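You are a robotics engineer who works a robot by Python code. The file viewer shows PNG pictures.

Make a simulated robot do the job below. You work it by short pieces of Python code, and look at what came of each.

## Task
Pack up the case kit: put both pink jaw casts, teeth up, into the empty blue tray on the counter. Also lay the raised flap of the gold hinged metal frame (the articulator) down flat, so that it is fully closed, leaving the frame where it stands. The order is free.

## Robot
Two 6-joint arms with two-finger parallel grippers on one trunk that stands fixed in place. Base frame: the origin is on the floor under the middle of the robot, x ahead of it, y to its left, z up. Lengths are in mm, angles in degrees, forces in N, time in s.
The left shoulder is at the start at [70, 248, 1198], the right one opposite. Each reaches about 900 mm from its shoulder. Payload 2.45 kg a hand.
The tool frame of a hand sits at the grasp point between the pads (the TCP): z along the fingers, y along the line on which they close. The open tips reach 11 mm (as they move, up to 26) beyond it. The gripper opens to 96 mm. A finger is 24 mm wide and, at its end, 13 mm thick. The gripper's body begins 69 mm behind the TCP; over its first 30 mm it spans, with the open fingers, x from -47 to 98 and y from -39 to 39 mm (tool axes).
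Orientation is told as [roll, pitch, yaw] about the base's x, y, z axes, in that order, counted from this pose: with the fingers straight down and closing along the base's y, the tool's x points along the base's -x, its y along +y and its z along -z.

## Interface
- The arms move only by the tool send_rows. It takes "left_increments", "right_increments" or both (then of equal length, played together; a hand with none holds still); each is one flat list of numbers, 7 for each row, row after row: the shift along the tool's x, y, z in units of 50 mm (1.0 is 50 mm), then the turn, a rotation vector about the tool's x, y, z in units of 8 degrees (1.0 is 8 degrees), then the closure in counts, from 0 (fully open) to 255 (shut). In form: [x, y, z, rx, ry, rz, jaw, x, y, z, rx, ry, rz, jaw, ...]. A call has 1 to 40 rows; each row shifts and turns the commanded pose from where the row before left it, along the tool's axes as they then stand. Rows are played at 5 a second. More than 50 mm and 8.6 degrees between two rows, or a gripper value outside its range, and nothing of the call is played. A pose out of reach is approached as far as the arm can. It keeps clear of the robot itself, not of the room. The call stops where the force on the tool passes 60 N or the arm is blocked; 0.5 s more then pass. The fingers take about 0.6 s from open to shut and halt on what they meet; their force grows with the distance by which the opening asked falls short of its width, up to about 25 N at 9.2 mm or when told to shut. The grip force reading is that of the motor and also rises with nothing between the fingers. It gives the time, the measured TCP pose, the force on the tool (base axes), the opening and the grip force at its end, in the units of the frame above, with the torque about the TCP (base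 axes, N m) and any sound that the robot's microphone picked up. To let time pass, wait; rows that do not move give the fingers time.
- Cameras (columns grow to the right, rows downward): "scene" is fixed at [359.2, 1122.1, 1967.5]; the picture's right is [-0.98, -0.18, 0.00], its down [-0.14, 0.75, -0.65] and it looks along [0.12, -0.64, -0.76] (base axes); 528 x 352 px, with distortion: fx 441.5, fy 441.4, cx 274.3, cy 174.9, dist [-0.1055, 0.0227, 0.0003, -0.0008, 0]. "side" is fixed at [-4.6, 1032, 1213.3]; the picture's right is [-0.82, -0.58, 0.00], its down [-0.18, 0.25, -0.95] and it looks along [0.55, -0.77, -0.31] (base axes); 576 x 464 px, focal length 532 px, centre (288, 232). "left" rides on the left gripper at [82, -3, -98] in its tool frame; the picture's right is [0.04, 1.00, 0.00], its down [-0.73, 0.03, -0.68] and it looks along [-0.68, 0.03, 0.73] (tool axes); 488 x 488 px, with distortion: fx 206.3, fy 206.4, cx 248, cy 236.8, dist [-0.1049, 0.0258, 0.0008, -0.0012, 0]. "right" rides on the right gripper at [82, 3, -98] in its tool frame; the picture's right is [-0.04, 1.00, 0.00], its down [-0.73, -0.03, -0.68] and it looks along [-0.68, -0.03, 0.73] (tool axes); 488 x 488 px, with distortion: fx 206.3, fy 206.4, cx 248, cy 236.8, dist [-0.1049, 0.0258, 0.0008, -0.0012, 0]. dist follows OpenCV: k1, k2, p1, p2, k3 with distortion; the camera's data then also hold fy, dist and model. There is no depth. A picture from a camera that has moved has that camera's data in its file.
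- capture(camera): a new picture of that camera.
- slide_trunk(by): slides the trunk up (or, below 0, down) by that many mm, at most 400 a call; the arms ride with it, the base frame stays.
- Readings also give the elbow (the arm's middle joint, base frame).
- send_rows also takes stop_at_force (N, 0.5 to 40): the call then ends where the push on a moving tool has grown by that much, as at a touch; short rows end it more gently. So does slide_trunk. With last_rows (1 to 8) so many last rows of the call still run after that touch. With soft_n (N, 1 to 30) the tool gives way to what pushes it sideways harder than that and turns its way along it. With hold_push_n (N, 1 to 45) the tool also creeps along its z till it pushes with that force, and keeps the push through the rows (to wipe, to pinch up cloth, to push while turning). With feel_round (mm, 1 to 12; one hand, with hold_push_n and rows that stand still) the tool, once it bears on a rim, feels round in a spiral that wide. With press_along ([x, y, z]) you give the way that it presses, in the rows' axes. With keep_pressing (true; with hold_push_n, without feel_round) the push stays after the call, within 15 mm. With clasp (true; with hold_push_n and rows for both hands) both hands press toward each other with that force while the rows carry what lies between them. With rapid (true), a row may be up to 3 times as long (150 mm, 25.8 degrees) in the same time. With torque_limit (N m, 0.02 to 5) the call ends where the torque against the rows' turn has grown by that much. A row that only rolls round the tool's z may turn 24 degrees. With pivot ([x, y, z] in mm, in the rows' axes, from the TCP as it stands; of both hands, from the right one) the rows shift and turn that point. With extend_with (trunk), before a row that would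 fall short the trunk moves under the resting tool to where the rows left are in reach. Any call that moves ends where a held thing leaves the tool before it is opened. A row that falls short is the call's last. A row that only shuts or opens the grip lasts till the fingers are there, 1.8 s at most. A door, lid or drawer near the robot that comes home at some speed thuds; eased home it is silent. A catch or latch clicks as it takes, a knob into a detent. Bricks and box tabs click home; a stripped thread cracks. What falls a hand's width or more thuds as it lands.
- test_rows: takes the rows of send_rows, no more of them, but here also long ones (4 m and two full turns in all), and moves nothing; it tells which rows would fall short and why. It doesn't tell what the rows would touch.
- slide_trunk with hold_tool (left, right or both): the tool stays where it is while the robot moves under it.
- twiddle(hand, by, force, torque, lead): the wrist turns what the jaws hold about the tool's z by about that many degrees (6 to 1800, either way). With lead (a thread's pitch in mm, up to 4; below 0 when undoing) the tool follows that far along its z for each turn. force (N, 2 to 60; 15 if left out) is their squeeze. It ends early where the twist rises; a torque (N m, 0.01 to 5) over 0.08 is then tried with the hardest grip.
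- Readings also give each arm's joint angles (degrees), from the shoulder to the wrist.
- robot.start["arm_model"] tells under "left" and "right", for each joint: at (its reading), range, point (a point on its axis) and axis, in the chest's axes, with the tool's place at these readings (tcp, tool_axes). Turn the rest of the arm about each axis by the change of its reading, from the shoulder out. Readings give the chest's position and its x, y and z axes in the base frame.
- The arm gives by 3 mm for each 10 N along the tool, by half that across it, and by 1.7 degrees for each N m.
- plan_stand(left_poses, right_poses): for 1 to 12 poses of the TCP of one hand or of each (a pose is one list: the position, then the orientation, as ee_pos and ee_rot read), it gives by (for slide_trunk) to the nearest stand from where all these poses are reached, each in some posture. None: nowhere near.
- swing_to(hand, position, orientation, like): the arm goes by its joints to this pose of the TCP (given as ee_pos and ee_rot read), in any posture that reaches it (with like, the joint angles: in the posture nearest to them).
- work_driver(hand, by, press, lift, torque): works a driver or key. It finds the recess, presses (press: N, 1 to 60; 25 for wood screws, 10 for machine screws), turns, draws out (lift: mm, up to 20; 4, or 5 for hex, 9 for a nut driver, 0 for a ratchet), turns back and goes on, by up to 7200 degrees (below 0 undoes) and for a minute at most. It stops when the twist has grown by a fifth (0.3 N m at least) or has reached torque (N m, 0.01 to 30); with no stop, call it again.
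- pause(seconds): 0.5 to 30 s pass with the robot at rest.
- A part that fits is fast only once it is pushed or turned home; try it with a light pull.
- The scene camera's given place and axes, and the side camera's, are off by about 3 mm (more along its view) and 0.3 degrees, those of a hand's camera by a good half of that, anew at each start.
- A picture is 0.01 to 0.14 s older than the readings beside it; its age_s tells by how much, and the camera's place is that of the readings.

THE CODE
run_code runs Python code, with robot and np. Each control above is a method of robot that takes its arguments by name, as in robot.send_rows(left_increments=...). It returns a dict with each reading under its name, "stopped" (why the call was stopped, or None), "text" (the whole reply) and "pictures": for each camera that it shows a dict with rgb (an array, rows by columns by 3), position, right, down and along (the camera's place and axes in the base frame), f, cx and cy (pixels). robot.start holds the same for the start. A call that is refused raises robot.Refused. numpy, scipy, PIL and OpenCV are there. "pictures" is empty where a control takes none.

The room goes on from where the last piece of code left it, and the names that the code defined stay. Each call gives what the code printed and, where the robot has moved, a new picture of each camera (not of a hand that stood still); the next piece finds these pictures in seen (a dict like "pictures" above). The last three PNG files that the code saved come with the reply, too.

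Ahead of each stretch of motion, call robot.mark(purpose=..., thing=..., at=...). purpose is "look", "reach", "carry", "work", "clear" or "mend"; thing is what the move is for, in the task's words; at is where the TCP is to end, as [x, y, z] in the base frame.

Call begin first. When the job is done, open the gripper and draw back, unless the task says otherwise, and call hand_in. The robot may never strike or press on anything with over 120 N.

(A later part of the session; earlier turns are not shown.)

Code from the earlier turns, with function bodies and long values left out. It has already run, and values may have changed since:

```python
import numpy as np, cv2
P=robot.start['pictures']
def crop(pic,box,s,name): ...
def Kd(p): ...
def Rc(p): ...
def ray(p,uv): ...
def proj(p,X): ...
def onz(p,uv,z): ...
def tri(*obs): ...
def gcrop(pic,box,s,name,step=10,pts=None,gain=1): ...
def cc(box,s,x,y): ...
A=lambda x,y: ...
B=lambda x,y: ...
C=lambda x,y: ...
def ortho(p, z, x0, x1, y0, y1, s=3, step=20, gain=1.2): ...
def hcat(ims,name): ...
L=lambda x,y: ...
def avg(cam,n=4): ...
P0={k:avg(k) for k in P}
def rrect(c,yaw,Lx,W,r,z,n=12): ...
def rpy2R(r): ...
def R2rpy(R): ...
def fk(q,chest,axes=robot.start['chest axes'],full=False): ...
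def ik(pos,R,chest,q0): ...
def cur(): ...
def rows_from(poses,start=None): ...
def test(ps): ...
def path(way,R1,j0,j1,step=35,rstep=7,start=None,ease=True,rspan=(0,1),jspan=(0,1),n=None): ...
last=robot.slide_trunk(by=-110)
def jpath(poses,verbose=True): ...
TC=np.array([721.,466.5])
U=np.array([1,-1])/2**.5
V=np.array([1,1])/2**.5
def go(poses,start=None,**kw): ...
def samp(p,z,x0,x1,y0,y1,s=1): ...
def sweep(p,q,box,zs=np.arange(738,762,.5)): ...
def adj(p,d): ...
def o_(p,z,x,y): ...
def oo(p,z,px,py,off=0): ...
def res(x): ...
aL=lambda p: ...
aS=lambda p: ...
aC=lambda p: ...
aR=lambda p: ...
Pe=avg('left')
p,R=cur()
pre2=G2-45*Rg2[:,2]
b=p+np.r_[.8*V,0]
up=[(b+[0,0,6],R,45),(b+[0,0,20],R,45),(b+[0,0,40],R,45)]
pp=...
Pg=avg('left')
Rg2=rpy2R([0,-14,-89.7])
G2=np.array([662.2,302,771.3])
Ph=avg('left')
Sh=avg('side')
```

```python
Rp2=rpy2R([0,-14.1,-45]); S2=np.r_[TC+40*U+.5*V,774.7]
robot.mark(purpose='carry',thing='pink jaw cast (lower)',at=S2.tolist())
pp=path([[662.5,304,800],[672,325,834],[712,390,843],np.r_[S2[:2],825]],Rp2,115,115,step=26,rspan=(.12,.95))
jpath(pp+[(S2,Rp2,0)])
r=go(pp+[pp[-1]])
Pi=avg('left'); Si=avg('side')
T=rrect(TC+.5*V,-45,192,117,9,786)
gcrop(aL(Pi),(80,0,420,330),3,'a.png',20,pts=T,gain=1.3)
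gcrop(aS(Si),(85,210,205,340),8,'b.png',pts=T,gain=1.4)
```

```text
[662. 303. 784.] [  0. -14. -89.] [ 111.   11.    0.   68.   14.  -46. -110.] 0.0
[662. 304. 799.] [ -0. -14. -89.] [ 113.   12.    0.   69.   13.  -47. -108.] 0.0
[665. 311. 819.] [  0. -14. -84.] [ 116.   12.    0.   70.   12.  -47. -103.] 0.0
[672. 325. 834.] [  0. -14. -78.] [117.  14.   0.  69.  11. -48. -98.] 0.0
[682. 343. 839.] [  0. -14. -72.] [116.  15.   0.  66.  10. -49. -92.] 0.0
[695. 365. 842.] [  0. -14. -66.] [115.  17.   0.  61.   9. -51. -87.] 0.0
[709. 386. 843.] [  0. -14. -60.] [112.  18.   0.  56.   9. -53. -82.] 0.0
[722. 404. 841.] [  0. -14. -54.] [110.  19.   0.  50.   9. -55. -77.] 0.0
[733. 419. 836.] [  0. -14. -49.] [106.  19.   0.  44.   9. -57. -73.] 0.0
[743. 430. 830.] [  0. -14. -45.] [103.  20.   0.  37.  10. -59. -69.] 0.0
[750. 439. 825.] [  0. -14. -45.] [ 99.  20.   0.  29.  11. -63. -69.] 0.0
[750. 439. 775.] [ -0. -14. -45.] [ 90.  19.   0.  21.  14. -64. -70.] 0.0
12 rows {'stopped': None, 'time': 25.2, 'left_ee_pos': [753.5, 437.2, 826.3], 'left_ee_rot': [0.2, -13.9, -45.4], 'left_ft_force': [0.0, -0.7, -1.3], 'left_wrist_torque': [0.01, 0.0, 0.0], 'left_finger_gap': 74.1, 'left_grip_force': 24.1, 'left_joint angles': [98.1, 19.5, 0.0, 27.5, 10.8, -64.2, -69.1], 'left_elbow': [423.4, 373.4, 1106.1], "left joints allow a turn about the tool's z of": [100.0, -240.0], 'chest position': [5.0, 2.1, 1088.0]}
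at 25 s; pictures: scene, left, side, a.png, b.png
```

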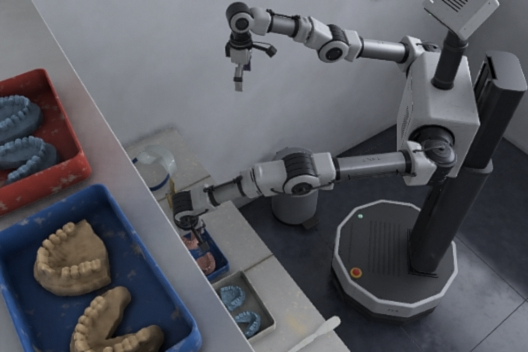

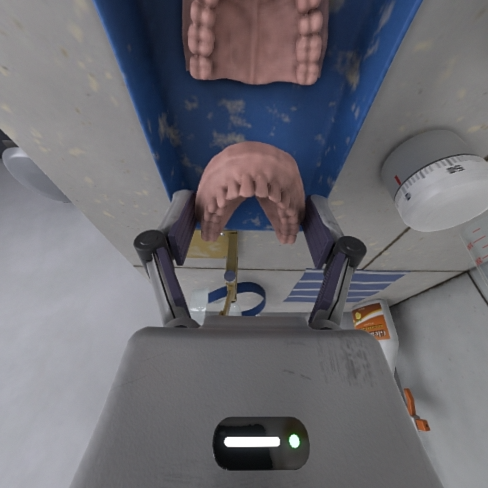

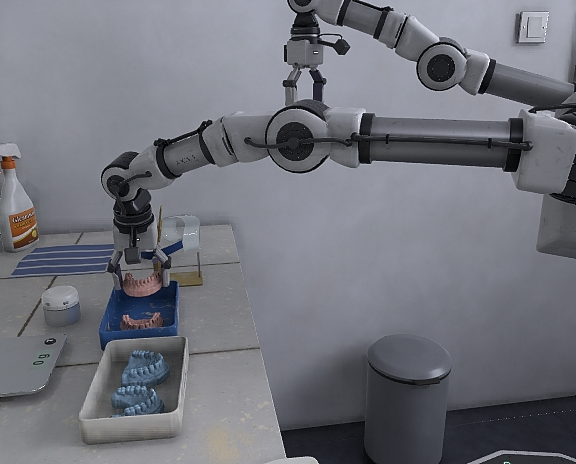

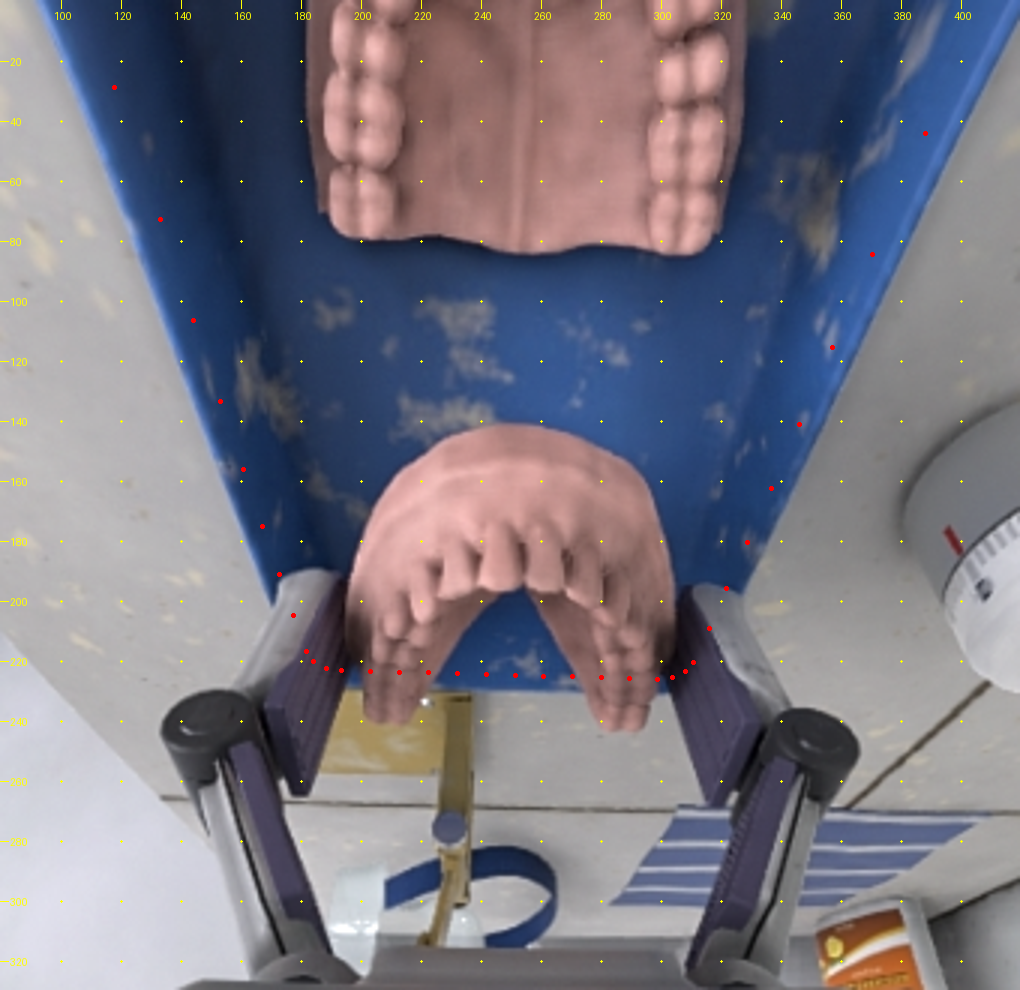

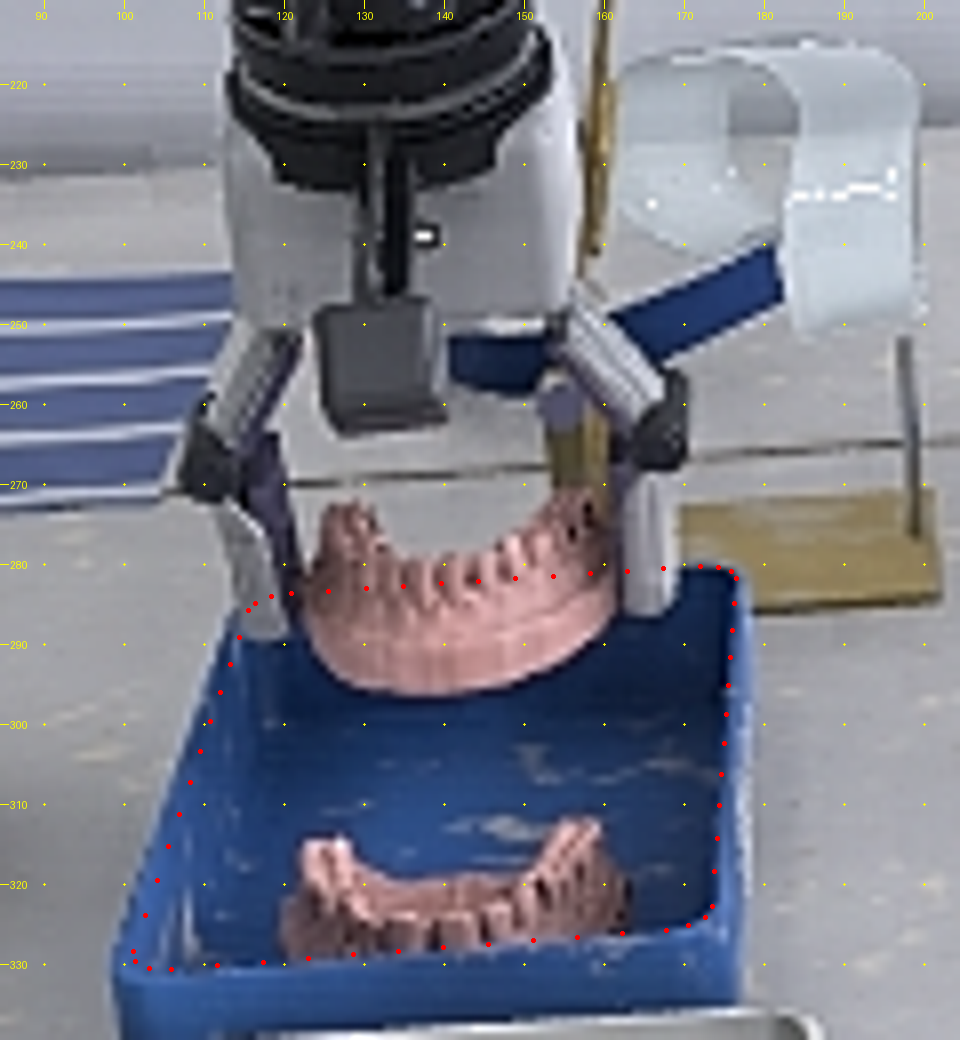

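```python
S2=np.r_[TC+41*U+1.3*V,774.7]
robot.mark(purpose='carry',thing='pink jaw cast (lower)',at=S2.tolist())
zs=[816,804,793,784,780,778,776.5,775.2,774,773,772,771]
r=go([(np.r_[S2[:2],z],Rp2,115) for z in zs],stop_at_force=3)
p,R=cur(); print((p[:2]-TC)@U,(p[:2]-TC)@V)
Pj=avg('left'); Sj=avg('side')
gcrop(aL(Pj),(40,0,460,330),2,'a.png',20,gain=1.3)
gcrop(aS(Sj),(85,230,205,340),8,'b.png',gain=1.4)
```

```text
12 rows {'stopped': "stopped in row 9 (left hand): the force on the tool changed by as much as was asked; the commanded pose now lies on the row's line, as far along as the tool got", 'time': 28.4, 'left_ee_pos': [752.1, 439.0, 776.2], 'left_ee_rot': [0.0, -13.9, -45.0], 'left_ft_force': [-0.1, -0.3, 0.6], 'left_wrist_torque': [0.01, -0.06, 0.0], 'left_finger_gap': 74.1, 'left_grip_force': 23.7, 'left_joint angles': [90.3, 19.3, 0.0, 20.3, 13.7, -64.2, -69.6], 'left_elbow': [425.9, 374.3, 1056.9], "left joints allow a turn about the tool's z of": [100.0, -240.0], 'chest position': [5.0, 2.0, 1088.0]}
41.436457377531696 2.5455844122715865
at 28 s; pictures: scene, left, side, a.png, b.png
```

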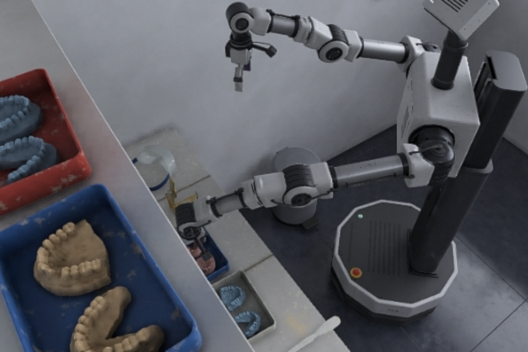

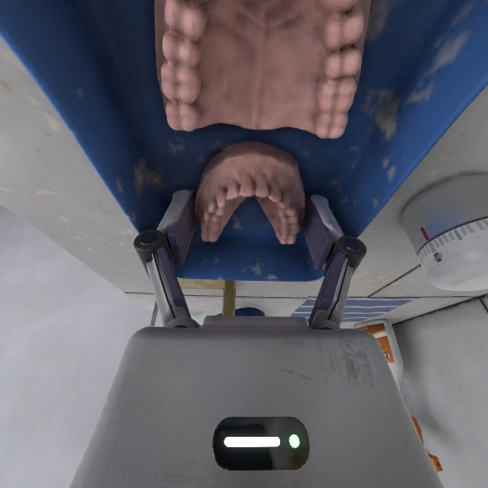

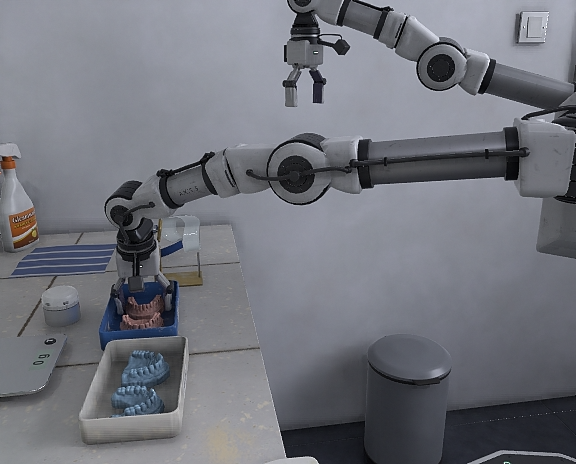

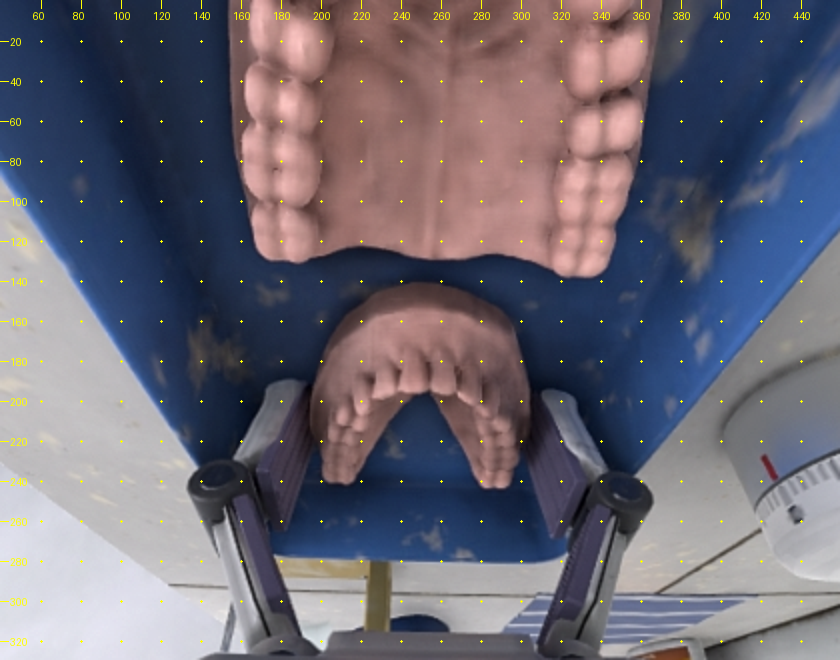

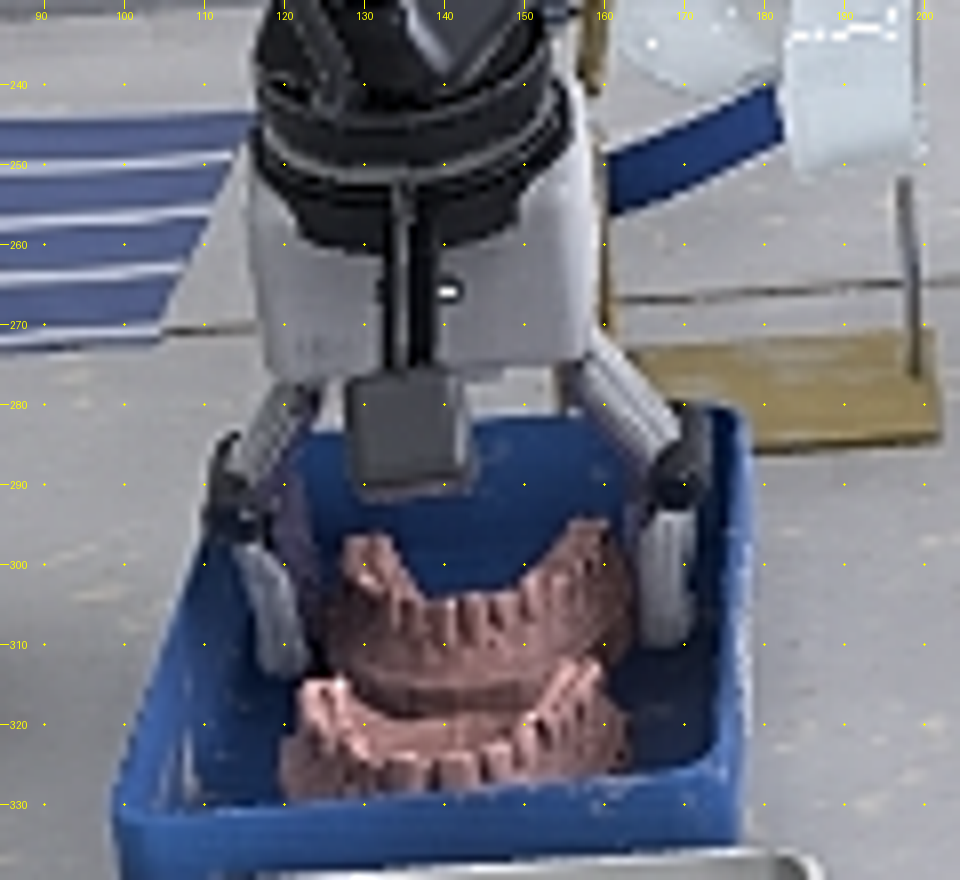

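```python
Rr=avg('right')
gcrop(Rr,(320,140,420,240),10,'a.png',gain=1.7)
gcrop(Pg,(320,120,488,288),6,'b.png',gain=1.3)
gcrop(P0['scene'],(155,165,215,230),14,'c.png',gain=1.6)
print(tri((aL(Pi),cc((80,0),3,449,828)),(aS(P['side']),(154.5,260.2)),(aR(P['right']),(367.3,168.5)),(aL(P['left']),(188.2,288.5)),(aC(P['scene']),B(238,352)[1])))
```

```text
(array([818.2, 349. , 811.1]), [[1.9, -2.1], [0.7, -0.5], [0.2, 0.5], [-0.4, 0.3], [0.4, 0.1]])
at 28 s; pictures: a.png, b.png, c.png
```

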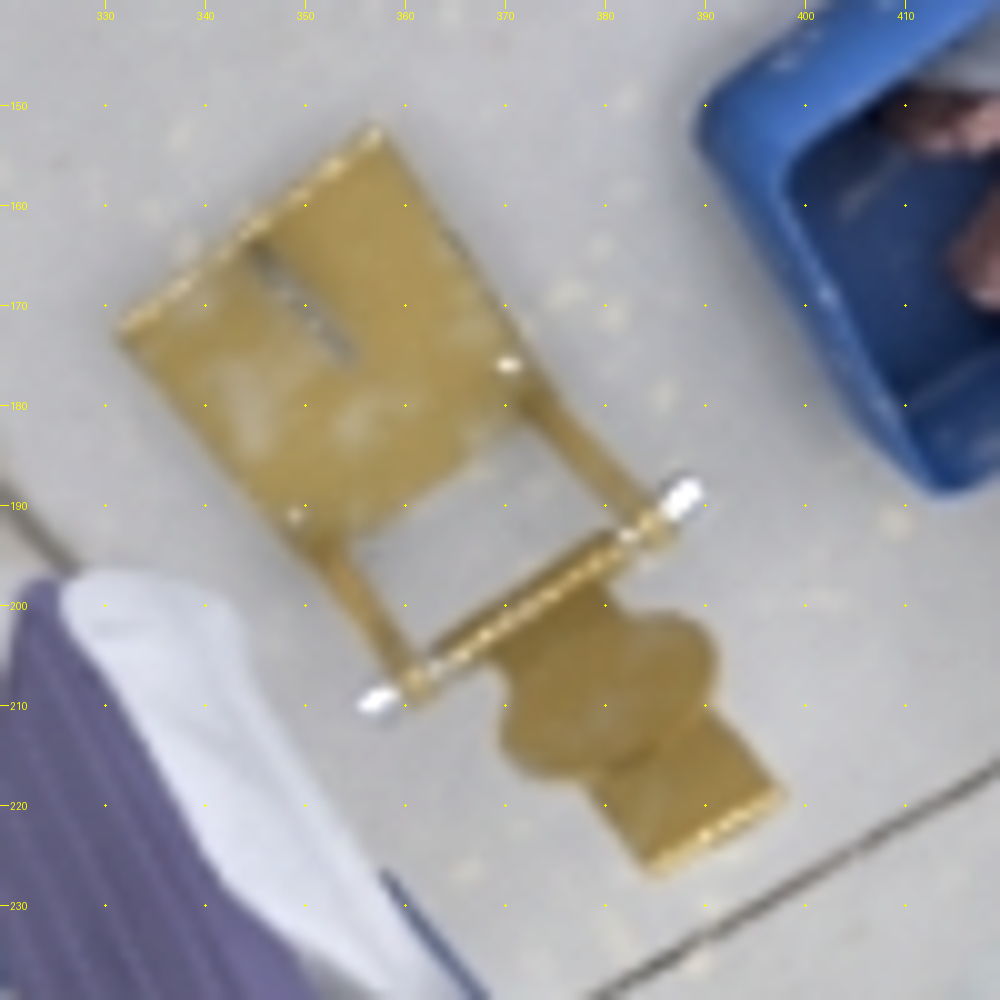

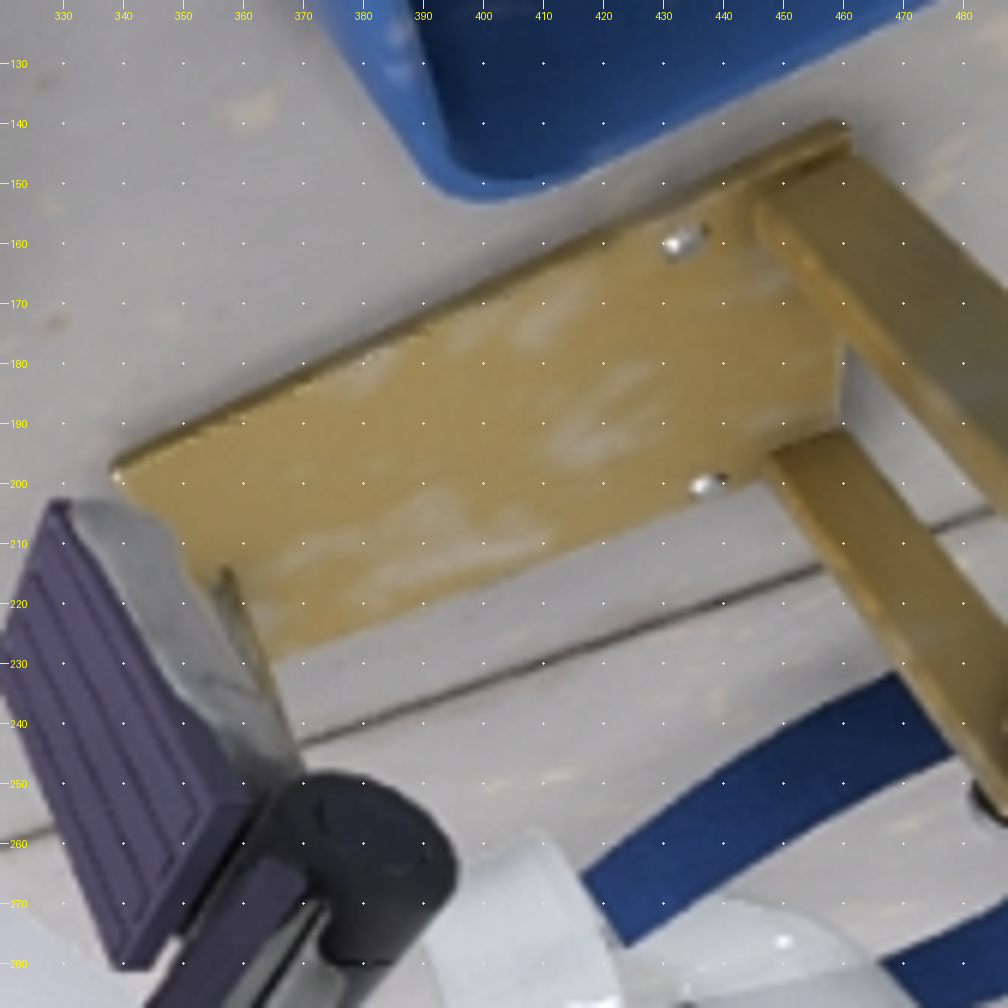

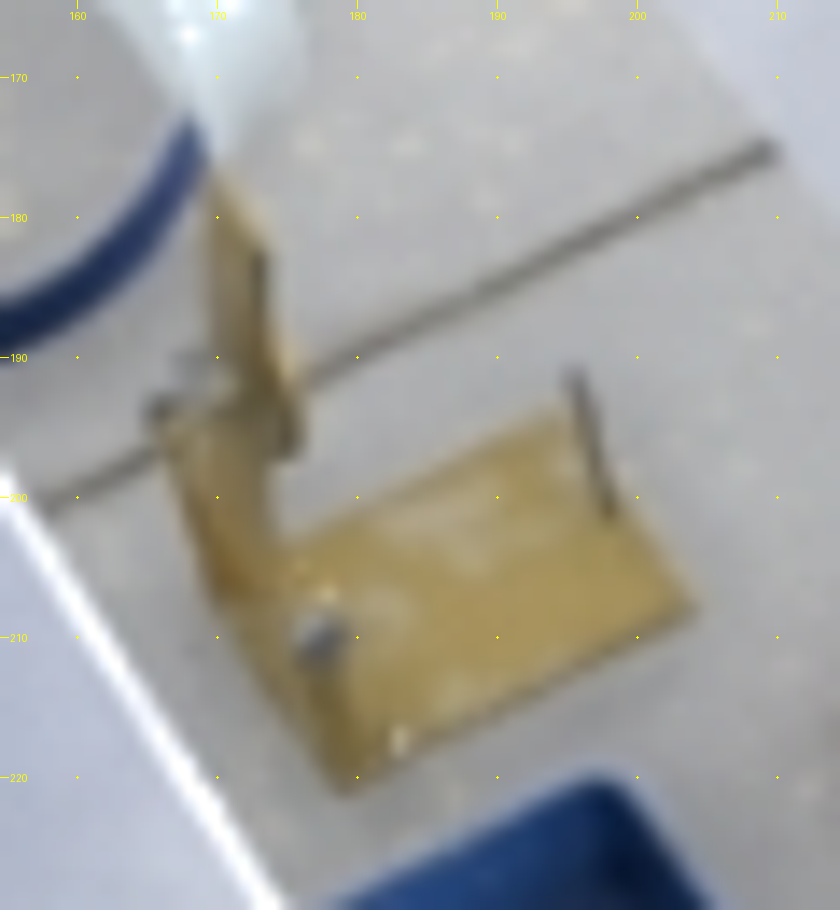

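```python
rr=lambda x,y:(aR(Rr),cc((320,140),10,x,y)); gg=lambda x,y:(aL(Pg),cc((320,120),6,x,y)); sc=lambda x,y:(aC(P0['scene']),cc((155,165),14,x,y))
sd=lambda u,v:(aS(P0['side']),(u,v)); r0=lambda u,v:(aR(P0['right']),(u,v))
F={
'knobN':tri(rr(683,497),sc(323,640),sd(154.5,260.2),r0(367.3,168.5)),
'knobF':tri(rr(376,701),sc(158,410),r0(342,186.8)),
'postF':tri(rr(418,686),sc(178,418),sd(158.7,247),r0(345,185.3)),
'pin':tri(rr(350,358),sc(574,372),sd(197.5,252),r0(337,156)),
'pinfoot':tri(rr(258,250),sc(608,514),sd(198.8,276.5),gg(224,572)),
'cornerN':tri(rr(378,130),sc(700,606),sd(201.8,283.6),gg(113,476)),
'cornerF':tri(rr(118,332),sc(560,405),sd(201.2,271)),
'screwN':tri(rr(508,365),sc(400,740),gg(684,241)),
'screwF':tri(rr(295,515),sc(300,565),gg(708,486)),
'topN':tri(rr(786,795),sc(260,250),r0(372.5,189.5),sd(160.3,207)),
'topF':tri(rr(655,876),sc(212,165),r0(362.8,197.3),sd(161,204.5))}
for k,(X,e) in F.items(): print(k,X,'u,v',round(X[:2]@U,1),round(X[:2]@V,1),e)
```

```text
knobN [818.4 349.2 809.4] u,v 331.8 825.6 [[0.2, 0.3], [-0.0, 0.2], [0.6, 0.3], [-0.0, 0.3]]
knobF [877.  291.3 808. ] u,v 414.2 826.1 [[0.0, 0.3], [0.7, 0.4], [-0.2, 0.7]]
postF [868.5 296.4 813.5] u,v 404.5 823.7 [[-0.3, 0.2], [0.9, 0.4], [-0.6, -0.2], [-0.1, 0.5]]
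pin [784.9 257.8 805.8] u,v 372.7 737.3 [[-0.1, 0.5], [0.3, -0.1], [0.6, 0.8], [0.5, 0.5]]
pinfoot [784.2 257.6 750.5] u,v 372.4 736.7 [[0.3, 0.8], [0.2, -0.4], [1.0, -0.2], [0.6, -2.7]]
cornerN [754.1 279.5 749.4] u,v 335.6 730.9 [[0.1, 0.5], [0.2, -0.5], [0.9, -0.4], [1.4, -3.5]]
cornerF [806.7 227.8 747.6] u,v 409.3 731.5 [[0.1, 0.7], [0.0, 0.4], [0.7, 0.0]]
screwN [814.7 331.7 750.1] u,v 341.5 810.6 [[0.2, 0.5], [0.1, -0.6], [-1.1, -2.8]]
screwF [856.4 287.  751.8] u,v 402.6 808.5 [[0.6, 0.3], [-0.4, -0.6], [-2.8, -1.8]]
topN [824.5 318.  914.4] u,v 358.1 807.9 [[-0.0, 0.2], [0.2, -0.2], [0.5, 0.7], [0.5, 1.0]]
topF [844.2 298.4 914.6] u,v 385.9 807.9 [[0.2, -0.0], [-0.2, 0.3], [-0.1, 0.1], [0.5, -0.1]]
at 28 s; pictures: none, as the robot has not moved
```

```python
M=np.array([[U[0],V[0],0],[U[1],V[1],0],[0,0,1]])
def toolR(du,dv):
    z=np.array([du,dv,-np.sqrt(1-du*du-dv*dv)]);y=np.array([0,-z[2],z[1]]);y/=np.linalg.norm(y)
    return M@np.c_[np.cross(y,z),y,z]
Rf=toolR(.36,.39); CO=np.array([10,-11,25.5]); HU,HV,HZ=372.,826.,809.
def tcp_c(v,z,u=HU): return M@np.array([u,v,z])-Rf@CO
def arc(th,r=87):
    a=np.radians(th); return tcp_c(HV-r*np.cos(a)+2*np.sin(a),HZ+r*np.sin(a)+2*np.cos(a))
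print(R2rpy(Rf))
preF=tcp_c(830,897)
p,R=cur(); b=p-np.r_[.5*V,0]
up=[(p,R,44),(b+[0,0,6],R,44),(b+np.r_[-2*U,20],R,44),(b+np.r_[-3*U,42],R,44)]
ppF=up+path([M@np.array([228,838,850]),M@np.array([275,835,905]),M@np.array([330,833,925]),preF],Rf,44,255,step=28,start=(up[-1][0],R),ease=False,rspan=(0.05,.85),jspan=(.1,.65))
jpath(ppF+[(arc(t),Rf,255) for t in (80,60,40,20,0)])
print(robot.test_rows(left_increments=rows_from(ppF+[(arc(t),Rf,255) for t in (80,60,40,20,0)]))['text'], M.T@preF)
```

```text
[ 26.25404154 -19.08899081 -54.16317489]
[752. 439. 776.] [  0. -14. -45.] [ 89.  19.   0.  18.  14. -66. -69.] 0.0
[752. 439. 782.] [  0. -14. -45.] [ 91.  19.   0.  21.  13. -65. -70.] 0.0
[750. 440. 796.] [  0. -14. -45.] [ 94.  20.   0.  25.  12. -64. -70.] 0.0
[750. 441. 818.] [  0. -14. -45.] [ 98.  20.   0.  28.  11. -64. -69.] 0.0
[752. 434. 843.] [  2. -15. -46.] [104.  20.   0.  37.   9. -58. -69.] 0.0
[759. 424. 866.] [  6. -16. -47.] [109.  19.   0.  44.   7. -52. -68.] 0.0
[770. 412. 887.] [ 10. -16. -48.] [112.  17.   0.  48.   5. -47. -67.] 0.0
[784. 397. 904.] [ 15. -17. -50.] [114.  15.   0.  49.   4. -43. -65.] 0.0
[799. 381. 916.] [ 19. -18. -51.] [115.  13.   0.  50.   3. -39. -63.] 0.0
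[816. 363. 924.] [ 23. -19. -53.] [115.  11.   0.  49.   2. -36. -61.] 0.0
[833. 343. 926.] [ 26. -19. -54.] [113.   8.   0.  47.   0. -34. -59.] 0.0
[849. 323. 926.] [ 26. -19. -54.] [109.   6.   0.  39.   0. -38. -56.] 0.0
[837. 311. 925.] [ 26. -19. -54.] [113.   5.   0.  47.  -1. -34. -55.] 0.0
[817. 290. 915.] [ 26. -19. -54.] [117.   4.   0.  57.  -2. -27. -52.] 0.0
[800. 274. 896.] [ 26. -19. -54.] [118.   2.   0.  64.  -3. -21. -50.] 0.0
[789. 263. 870.] [ 26. -19. -54.] [117.   1.   0.  68.  -4. -17. -47.] 0.0
[785. 258. 840.] [ 26. -19. -54.] [114.   1.   0.  69.  -5. -14. -46.] 0.0
every row is in reach [372.14952303 828.54287649 926.48057723]
at 28 s; pictures: scene, side
```

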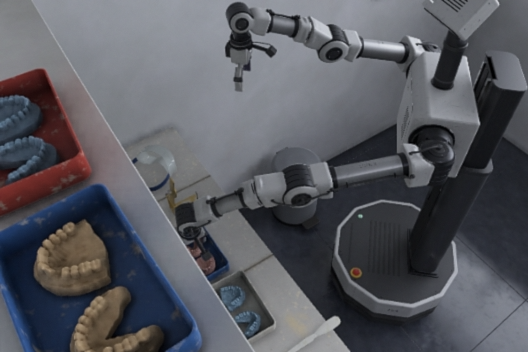

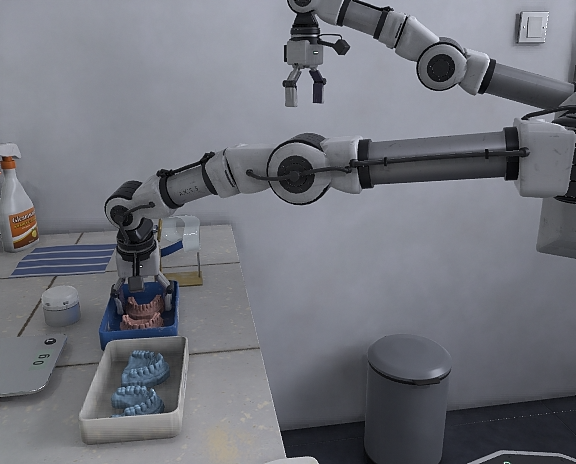

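```python
Rf=toolR(.31,.38); preF=tcp_c(836,897)
p,R=cur(); b=p.copy()
robot.mark(purpose='clear',thing='pink jaw cast (lower)',at=(b+[0,0,42]).tolist())
r=go([(p,R,44)])
assert last['left_finger_gap']>77.5 and last['left_grip_force']<3
up=[(b+[0,0,6],R,44),(b+np.r_[-2*U,20],R,44),(b+np.r_[-3*U,42],R,44)]
ppF=up+path([M@np.array([228,841,850]),M@np.array([275,840,903]),M@np.array([330,839,924]),preF],Rf,44,255,step=26,start=(up[-1][0],R),ease=False,rspan=(0.05,.85),jspan=(.03,.38))
robot.mark(purpose='reach',thing='flap of the articulator',at=preF.tolist())
r=go(ppF+[ppF[-1]])
print(M.T@cur()[0],M.T@preF)
Pk=avg('left'); Sk=avg('side'); Rk=avg('right')
gcrop(Sk,(110,160,230,300),7,'a.png',gain=1.4)
gcrop(Rk,(320,140,440,260),8,'b.png',gain=1.6)
```

```text
1 rows {'stopped': None, 'time': 29.6, 'left_ee_pos': [752.4, 439.4, 775.9], 'left_ee_rot': [-0.1, -13.8, -45.0], 'left_ft_force': [0.7, -0.4, 0.3], 'left_mean force': [-0.16, -0.06, -0.12], 'left_wrist_torque': [-0.02, 0.02, -0.02], 'left_finger_gap': 78.9, 'left_grip_force': 0.1, 'left_joint angles': [89.3, 19.3, 0.0, 18.2, 14.0, -65.5, -69.4], 'left_elbow': [424.7, 373.0, 1051.3], "left joints allow a turn about the tool's z of": [100.0, -240.0], 'chest position': [4.9, 2.0, 1088.0]}
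13 rows {'stopped': None, 'time': 33.4, 'left_ee_pos': [850.0, 327.1, 929.2], 'left_ee_rot': [24.5, -16.5, -52.1], 'left_ft_force': [-0.2, 0.4, -0.1], 'left_wrist_torque': [-0.03, 0.02, 0.0], 'left_finger_gap': 0.0, 'left_grip_force': 20.0, 'left_joint angles': [106.5, 5.8, 0.0, 31.7, -2.4, -45.2, -53.2], 'left_elbow': [434.3, 287.0, 1164.5], "left joints allow a turn about the tool's z of": [120.0, -220.0], 'chest position': [5.0, 1.3, 1088.0]}
[369.74613588 832.33539213 929.2       ] [373.60236557 835.15411421 926.46127801]
at 33 s; pictures: scene, left, side, a.png, b.png
```

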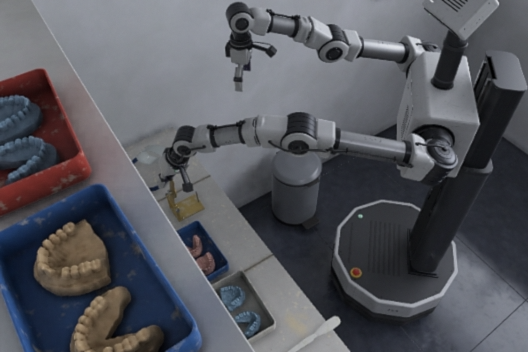

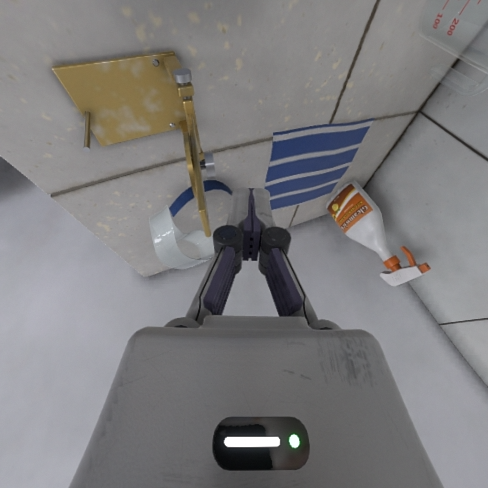

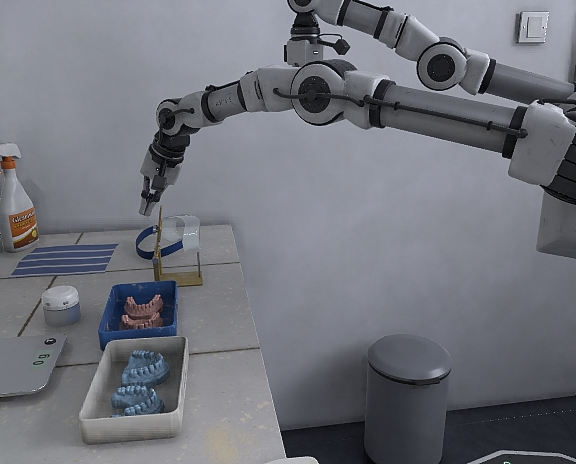

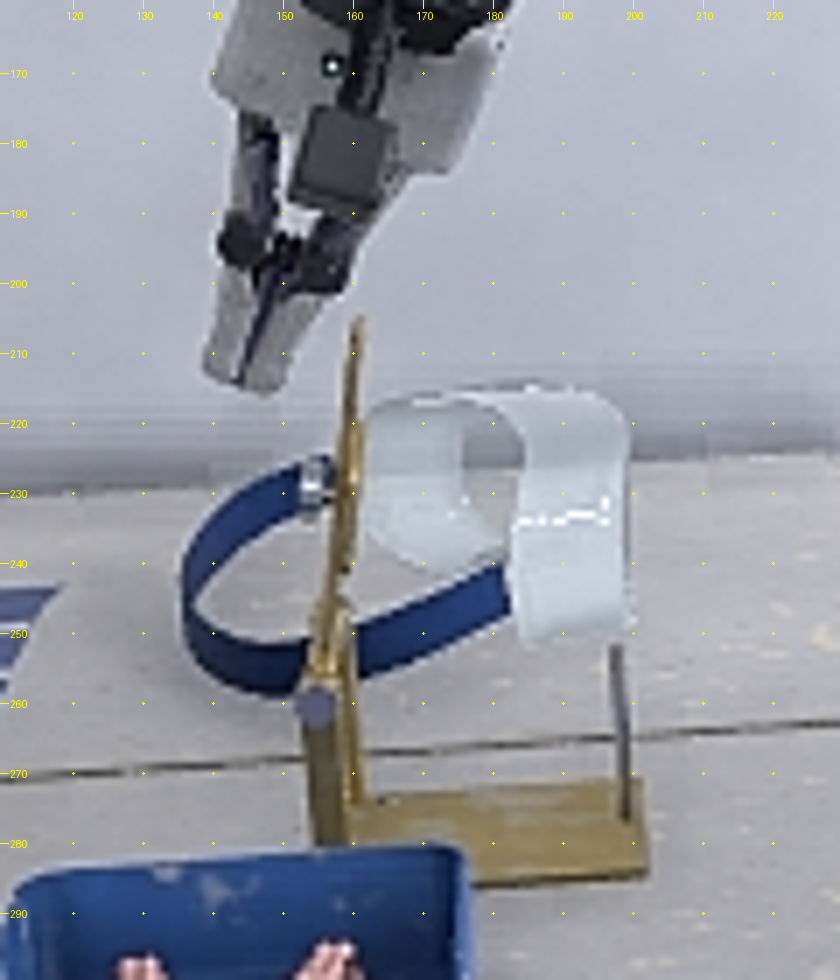

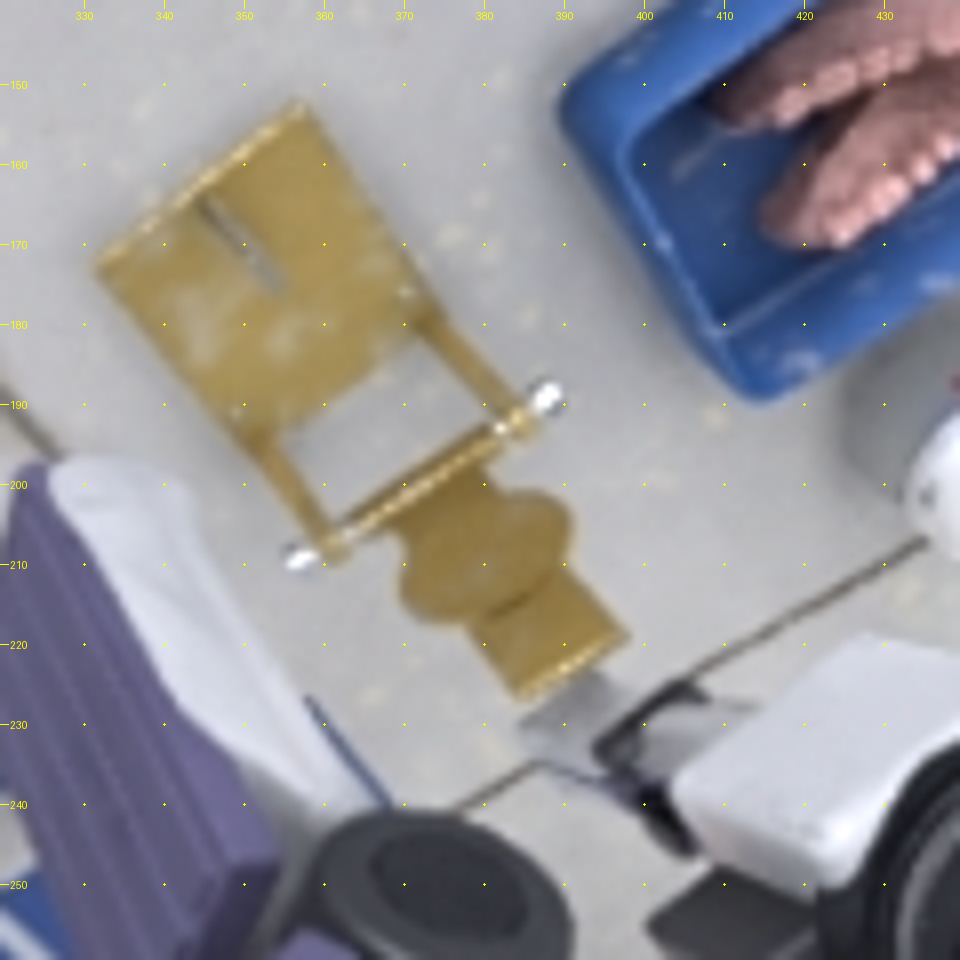

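```python
robot.mark(purpose='work',thing='flap of the articulator',at=arc(0,90).tolist())
r=go([(arc(t,90),Rf,255) for t in np.arange(89,39,-5)],stop_at_force=6)
p,R=cur(); c=M.T@(p+R@CO); print('corner',c,np.hypot(HV-c[1],c[2]-HZ),np.degrees(np.arctan2(c[2]-HZ,HV-c[1])))
Pl=avg('left'); Sl=avg('side'); Rl=avg('right')
gcrop(Sl,(110,160,230,300),7,'a.png',gain=1.4)
gcrop(Pl,(100,40,400,280),3,'b.png',20,gain=1.2)
```

```text
10 rows {'stopped': None, 'time': 37.6, 'left_ee_pos': [802.8, 272.9, 900.8], 'left_ee_rot': [24.8, -16.7, -52.7], 'left_ft_force': [0.6, -0.4, -0.4], 'left_wrist_torque': [0.02, 0.03, 0.01], 'left_finger_gap': 0.0, 'left_grip_force': 20.2, 'left_joint angles': [116.9, 1.4, 0.0, 60.4, -6.1, -26.8, -45.7], 'left_elbow': [419.4, 257.7, 1231.2], "left joints allow a turn about the tool's z of": [120.0, -220.0], 'chest position': [5.0, 1.2, 1088.0]}
corner [373.20507173 761.55327051 871.33504068] 89.6606839104161 44.04576447143439
at 38 s; pictures: scene, left, side, a.png, b.png
```

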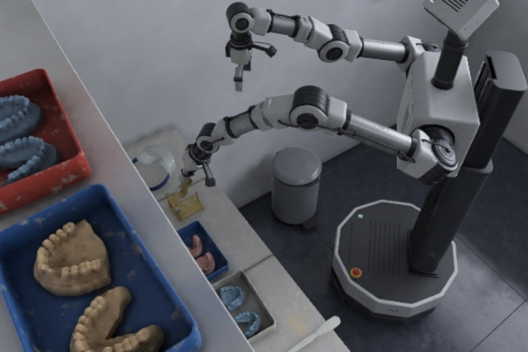

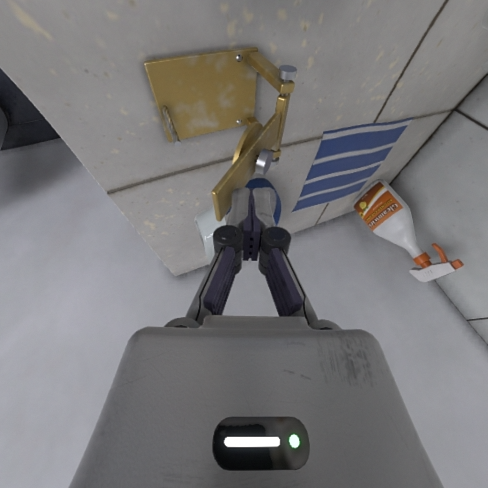

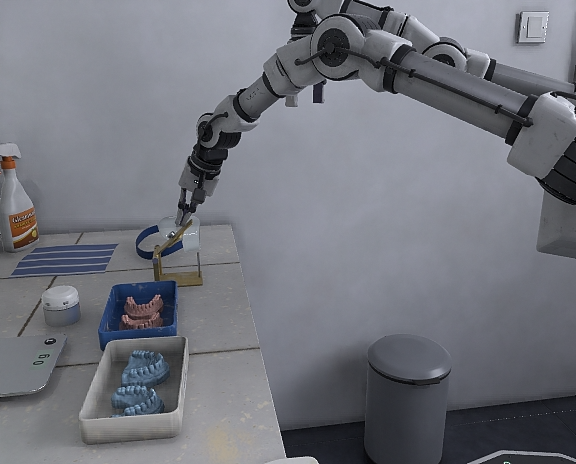

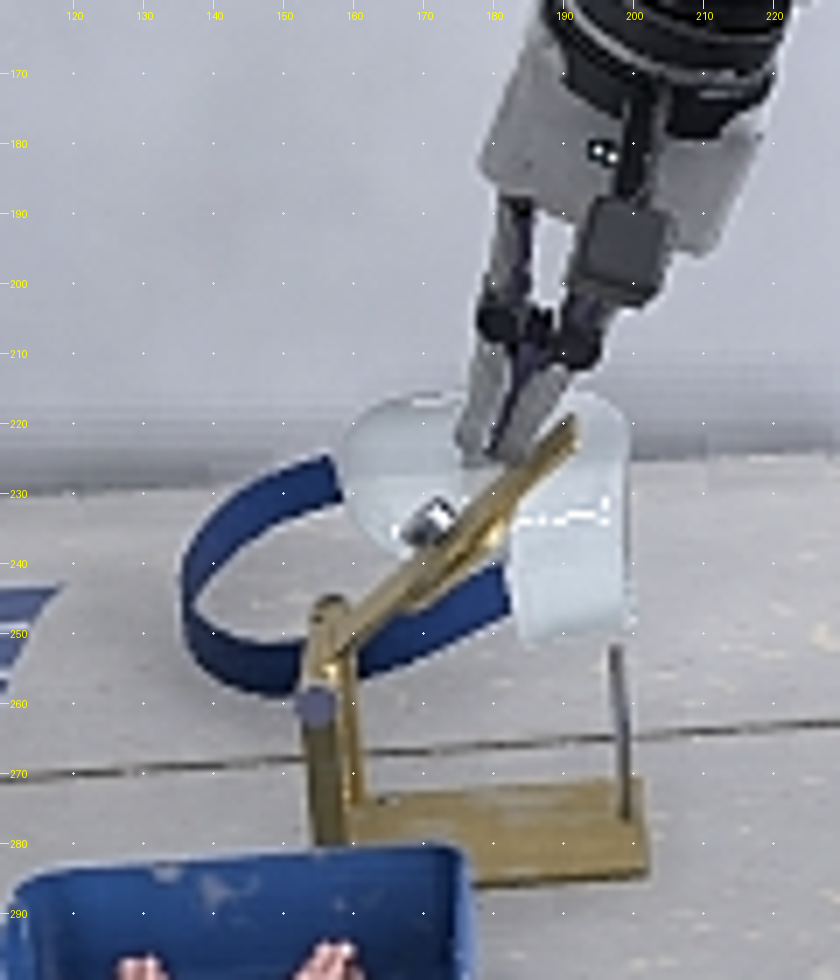

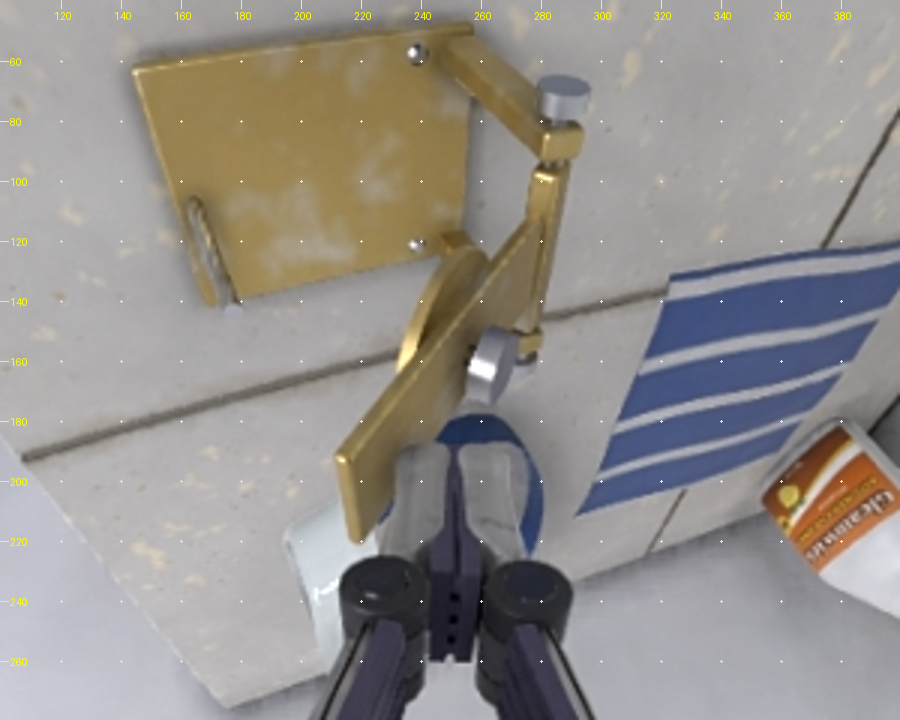

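```python
robot.mark(purpose='work',thing='flap of the articulator',at=arc(0,90).tolist())
r=go([(arc(t,90),Rf,255) for t in [38,33,28,23,18,13,9,6,4,2.5,1.5,.7,0,-.7,-1.4,-2.1,-2.8,-3.5]],stop_at_force=3.5)
p,R=cur(); c=M.T@(p+R@CO); print('corner',c,np.hypot(HV-c[1],c[2]-HZ),np.degrees(np.arctan2(c[2]-HZ,HV-c[1])))
print(r['text'][-400:])
Pm=avg('left'); Sm=avg('side')
gcrop(Sm,(135,215,235,300),10,'a.png',gain=1.4)
gcrop(Pm,(160,70,380,280),4,'b.png',20,gain=1.2)
```

```text
18 rows {'stopped': "stopped in row 13 (left hand): the force on the tool changed by as much as was asked; the commanded pose now lies on the row's line, as far along as the tool got", 'time': 41.4, 'left_ee_pos': [784.2, 255.2, 846.2], 'left_ee_rot': [24.8, -16.7, -52.2], 'left_ft_force': [-0.9, 0.8, 1.9], 'left_wrist_torque': [0.07, 0.02, 0.02], 'left_finger_gap': 0.0, 'left_grip_force': 20.4, 'left_joint angles': [114.1, -0.4, 0.0, 65.9, -9.6, -18.8, -39.7], 'left_elbow': [425.1, 244.5, 1212.2], "left joints allow a turn about the tool's z of": [130.0, -210.0], 'chest position': [4.6, 1.2, 1088.0]}
corner [372.56071701 735.87224976 816.73504068] 90.45906377041496 4.905280112840942
.3]
left joints allow a turn about the tool's z of: [130.0, -210.0]
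trunk travel left (down, up): [-573.0, 267.0]
chest position: [4.6, 1.2, 1088.0]
chest axes: [[1.0, 0.0, -0.0048], [0.0, 1.0, -0.0011], [0.0048, 0.0011, 1.0]]
heard: thud
stopped in row 13 (left hand): the force on the tool changed by as much as was asked; the commanded pose now lies on the row's line, as far along as the tool got
at 41 s; pictures: scene, left, side, a.png, b.png
```

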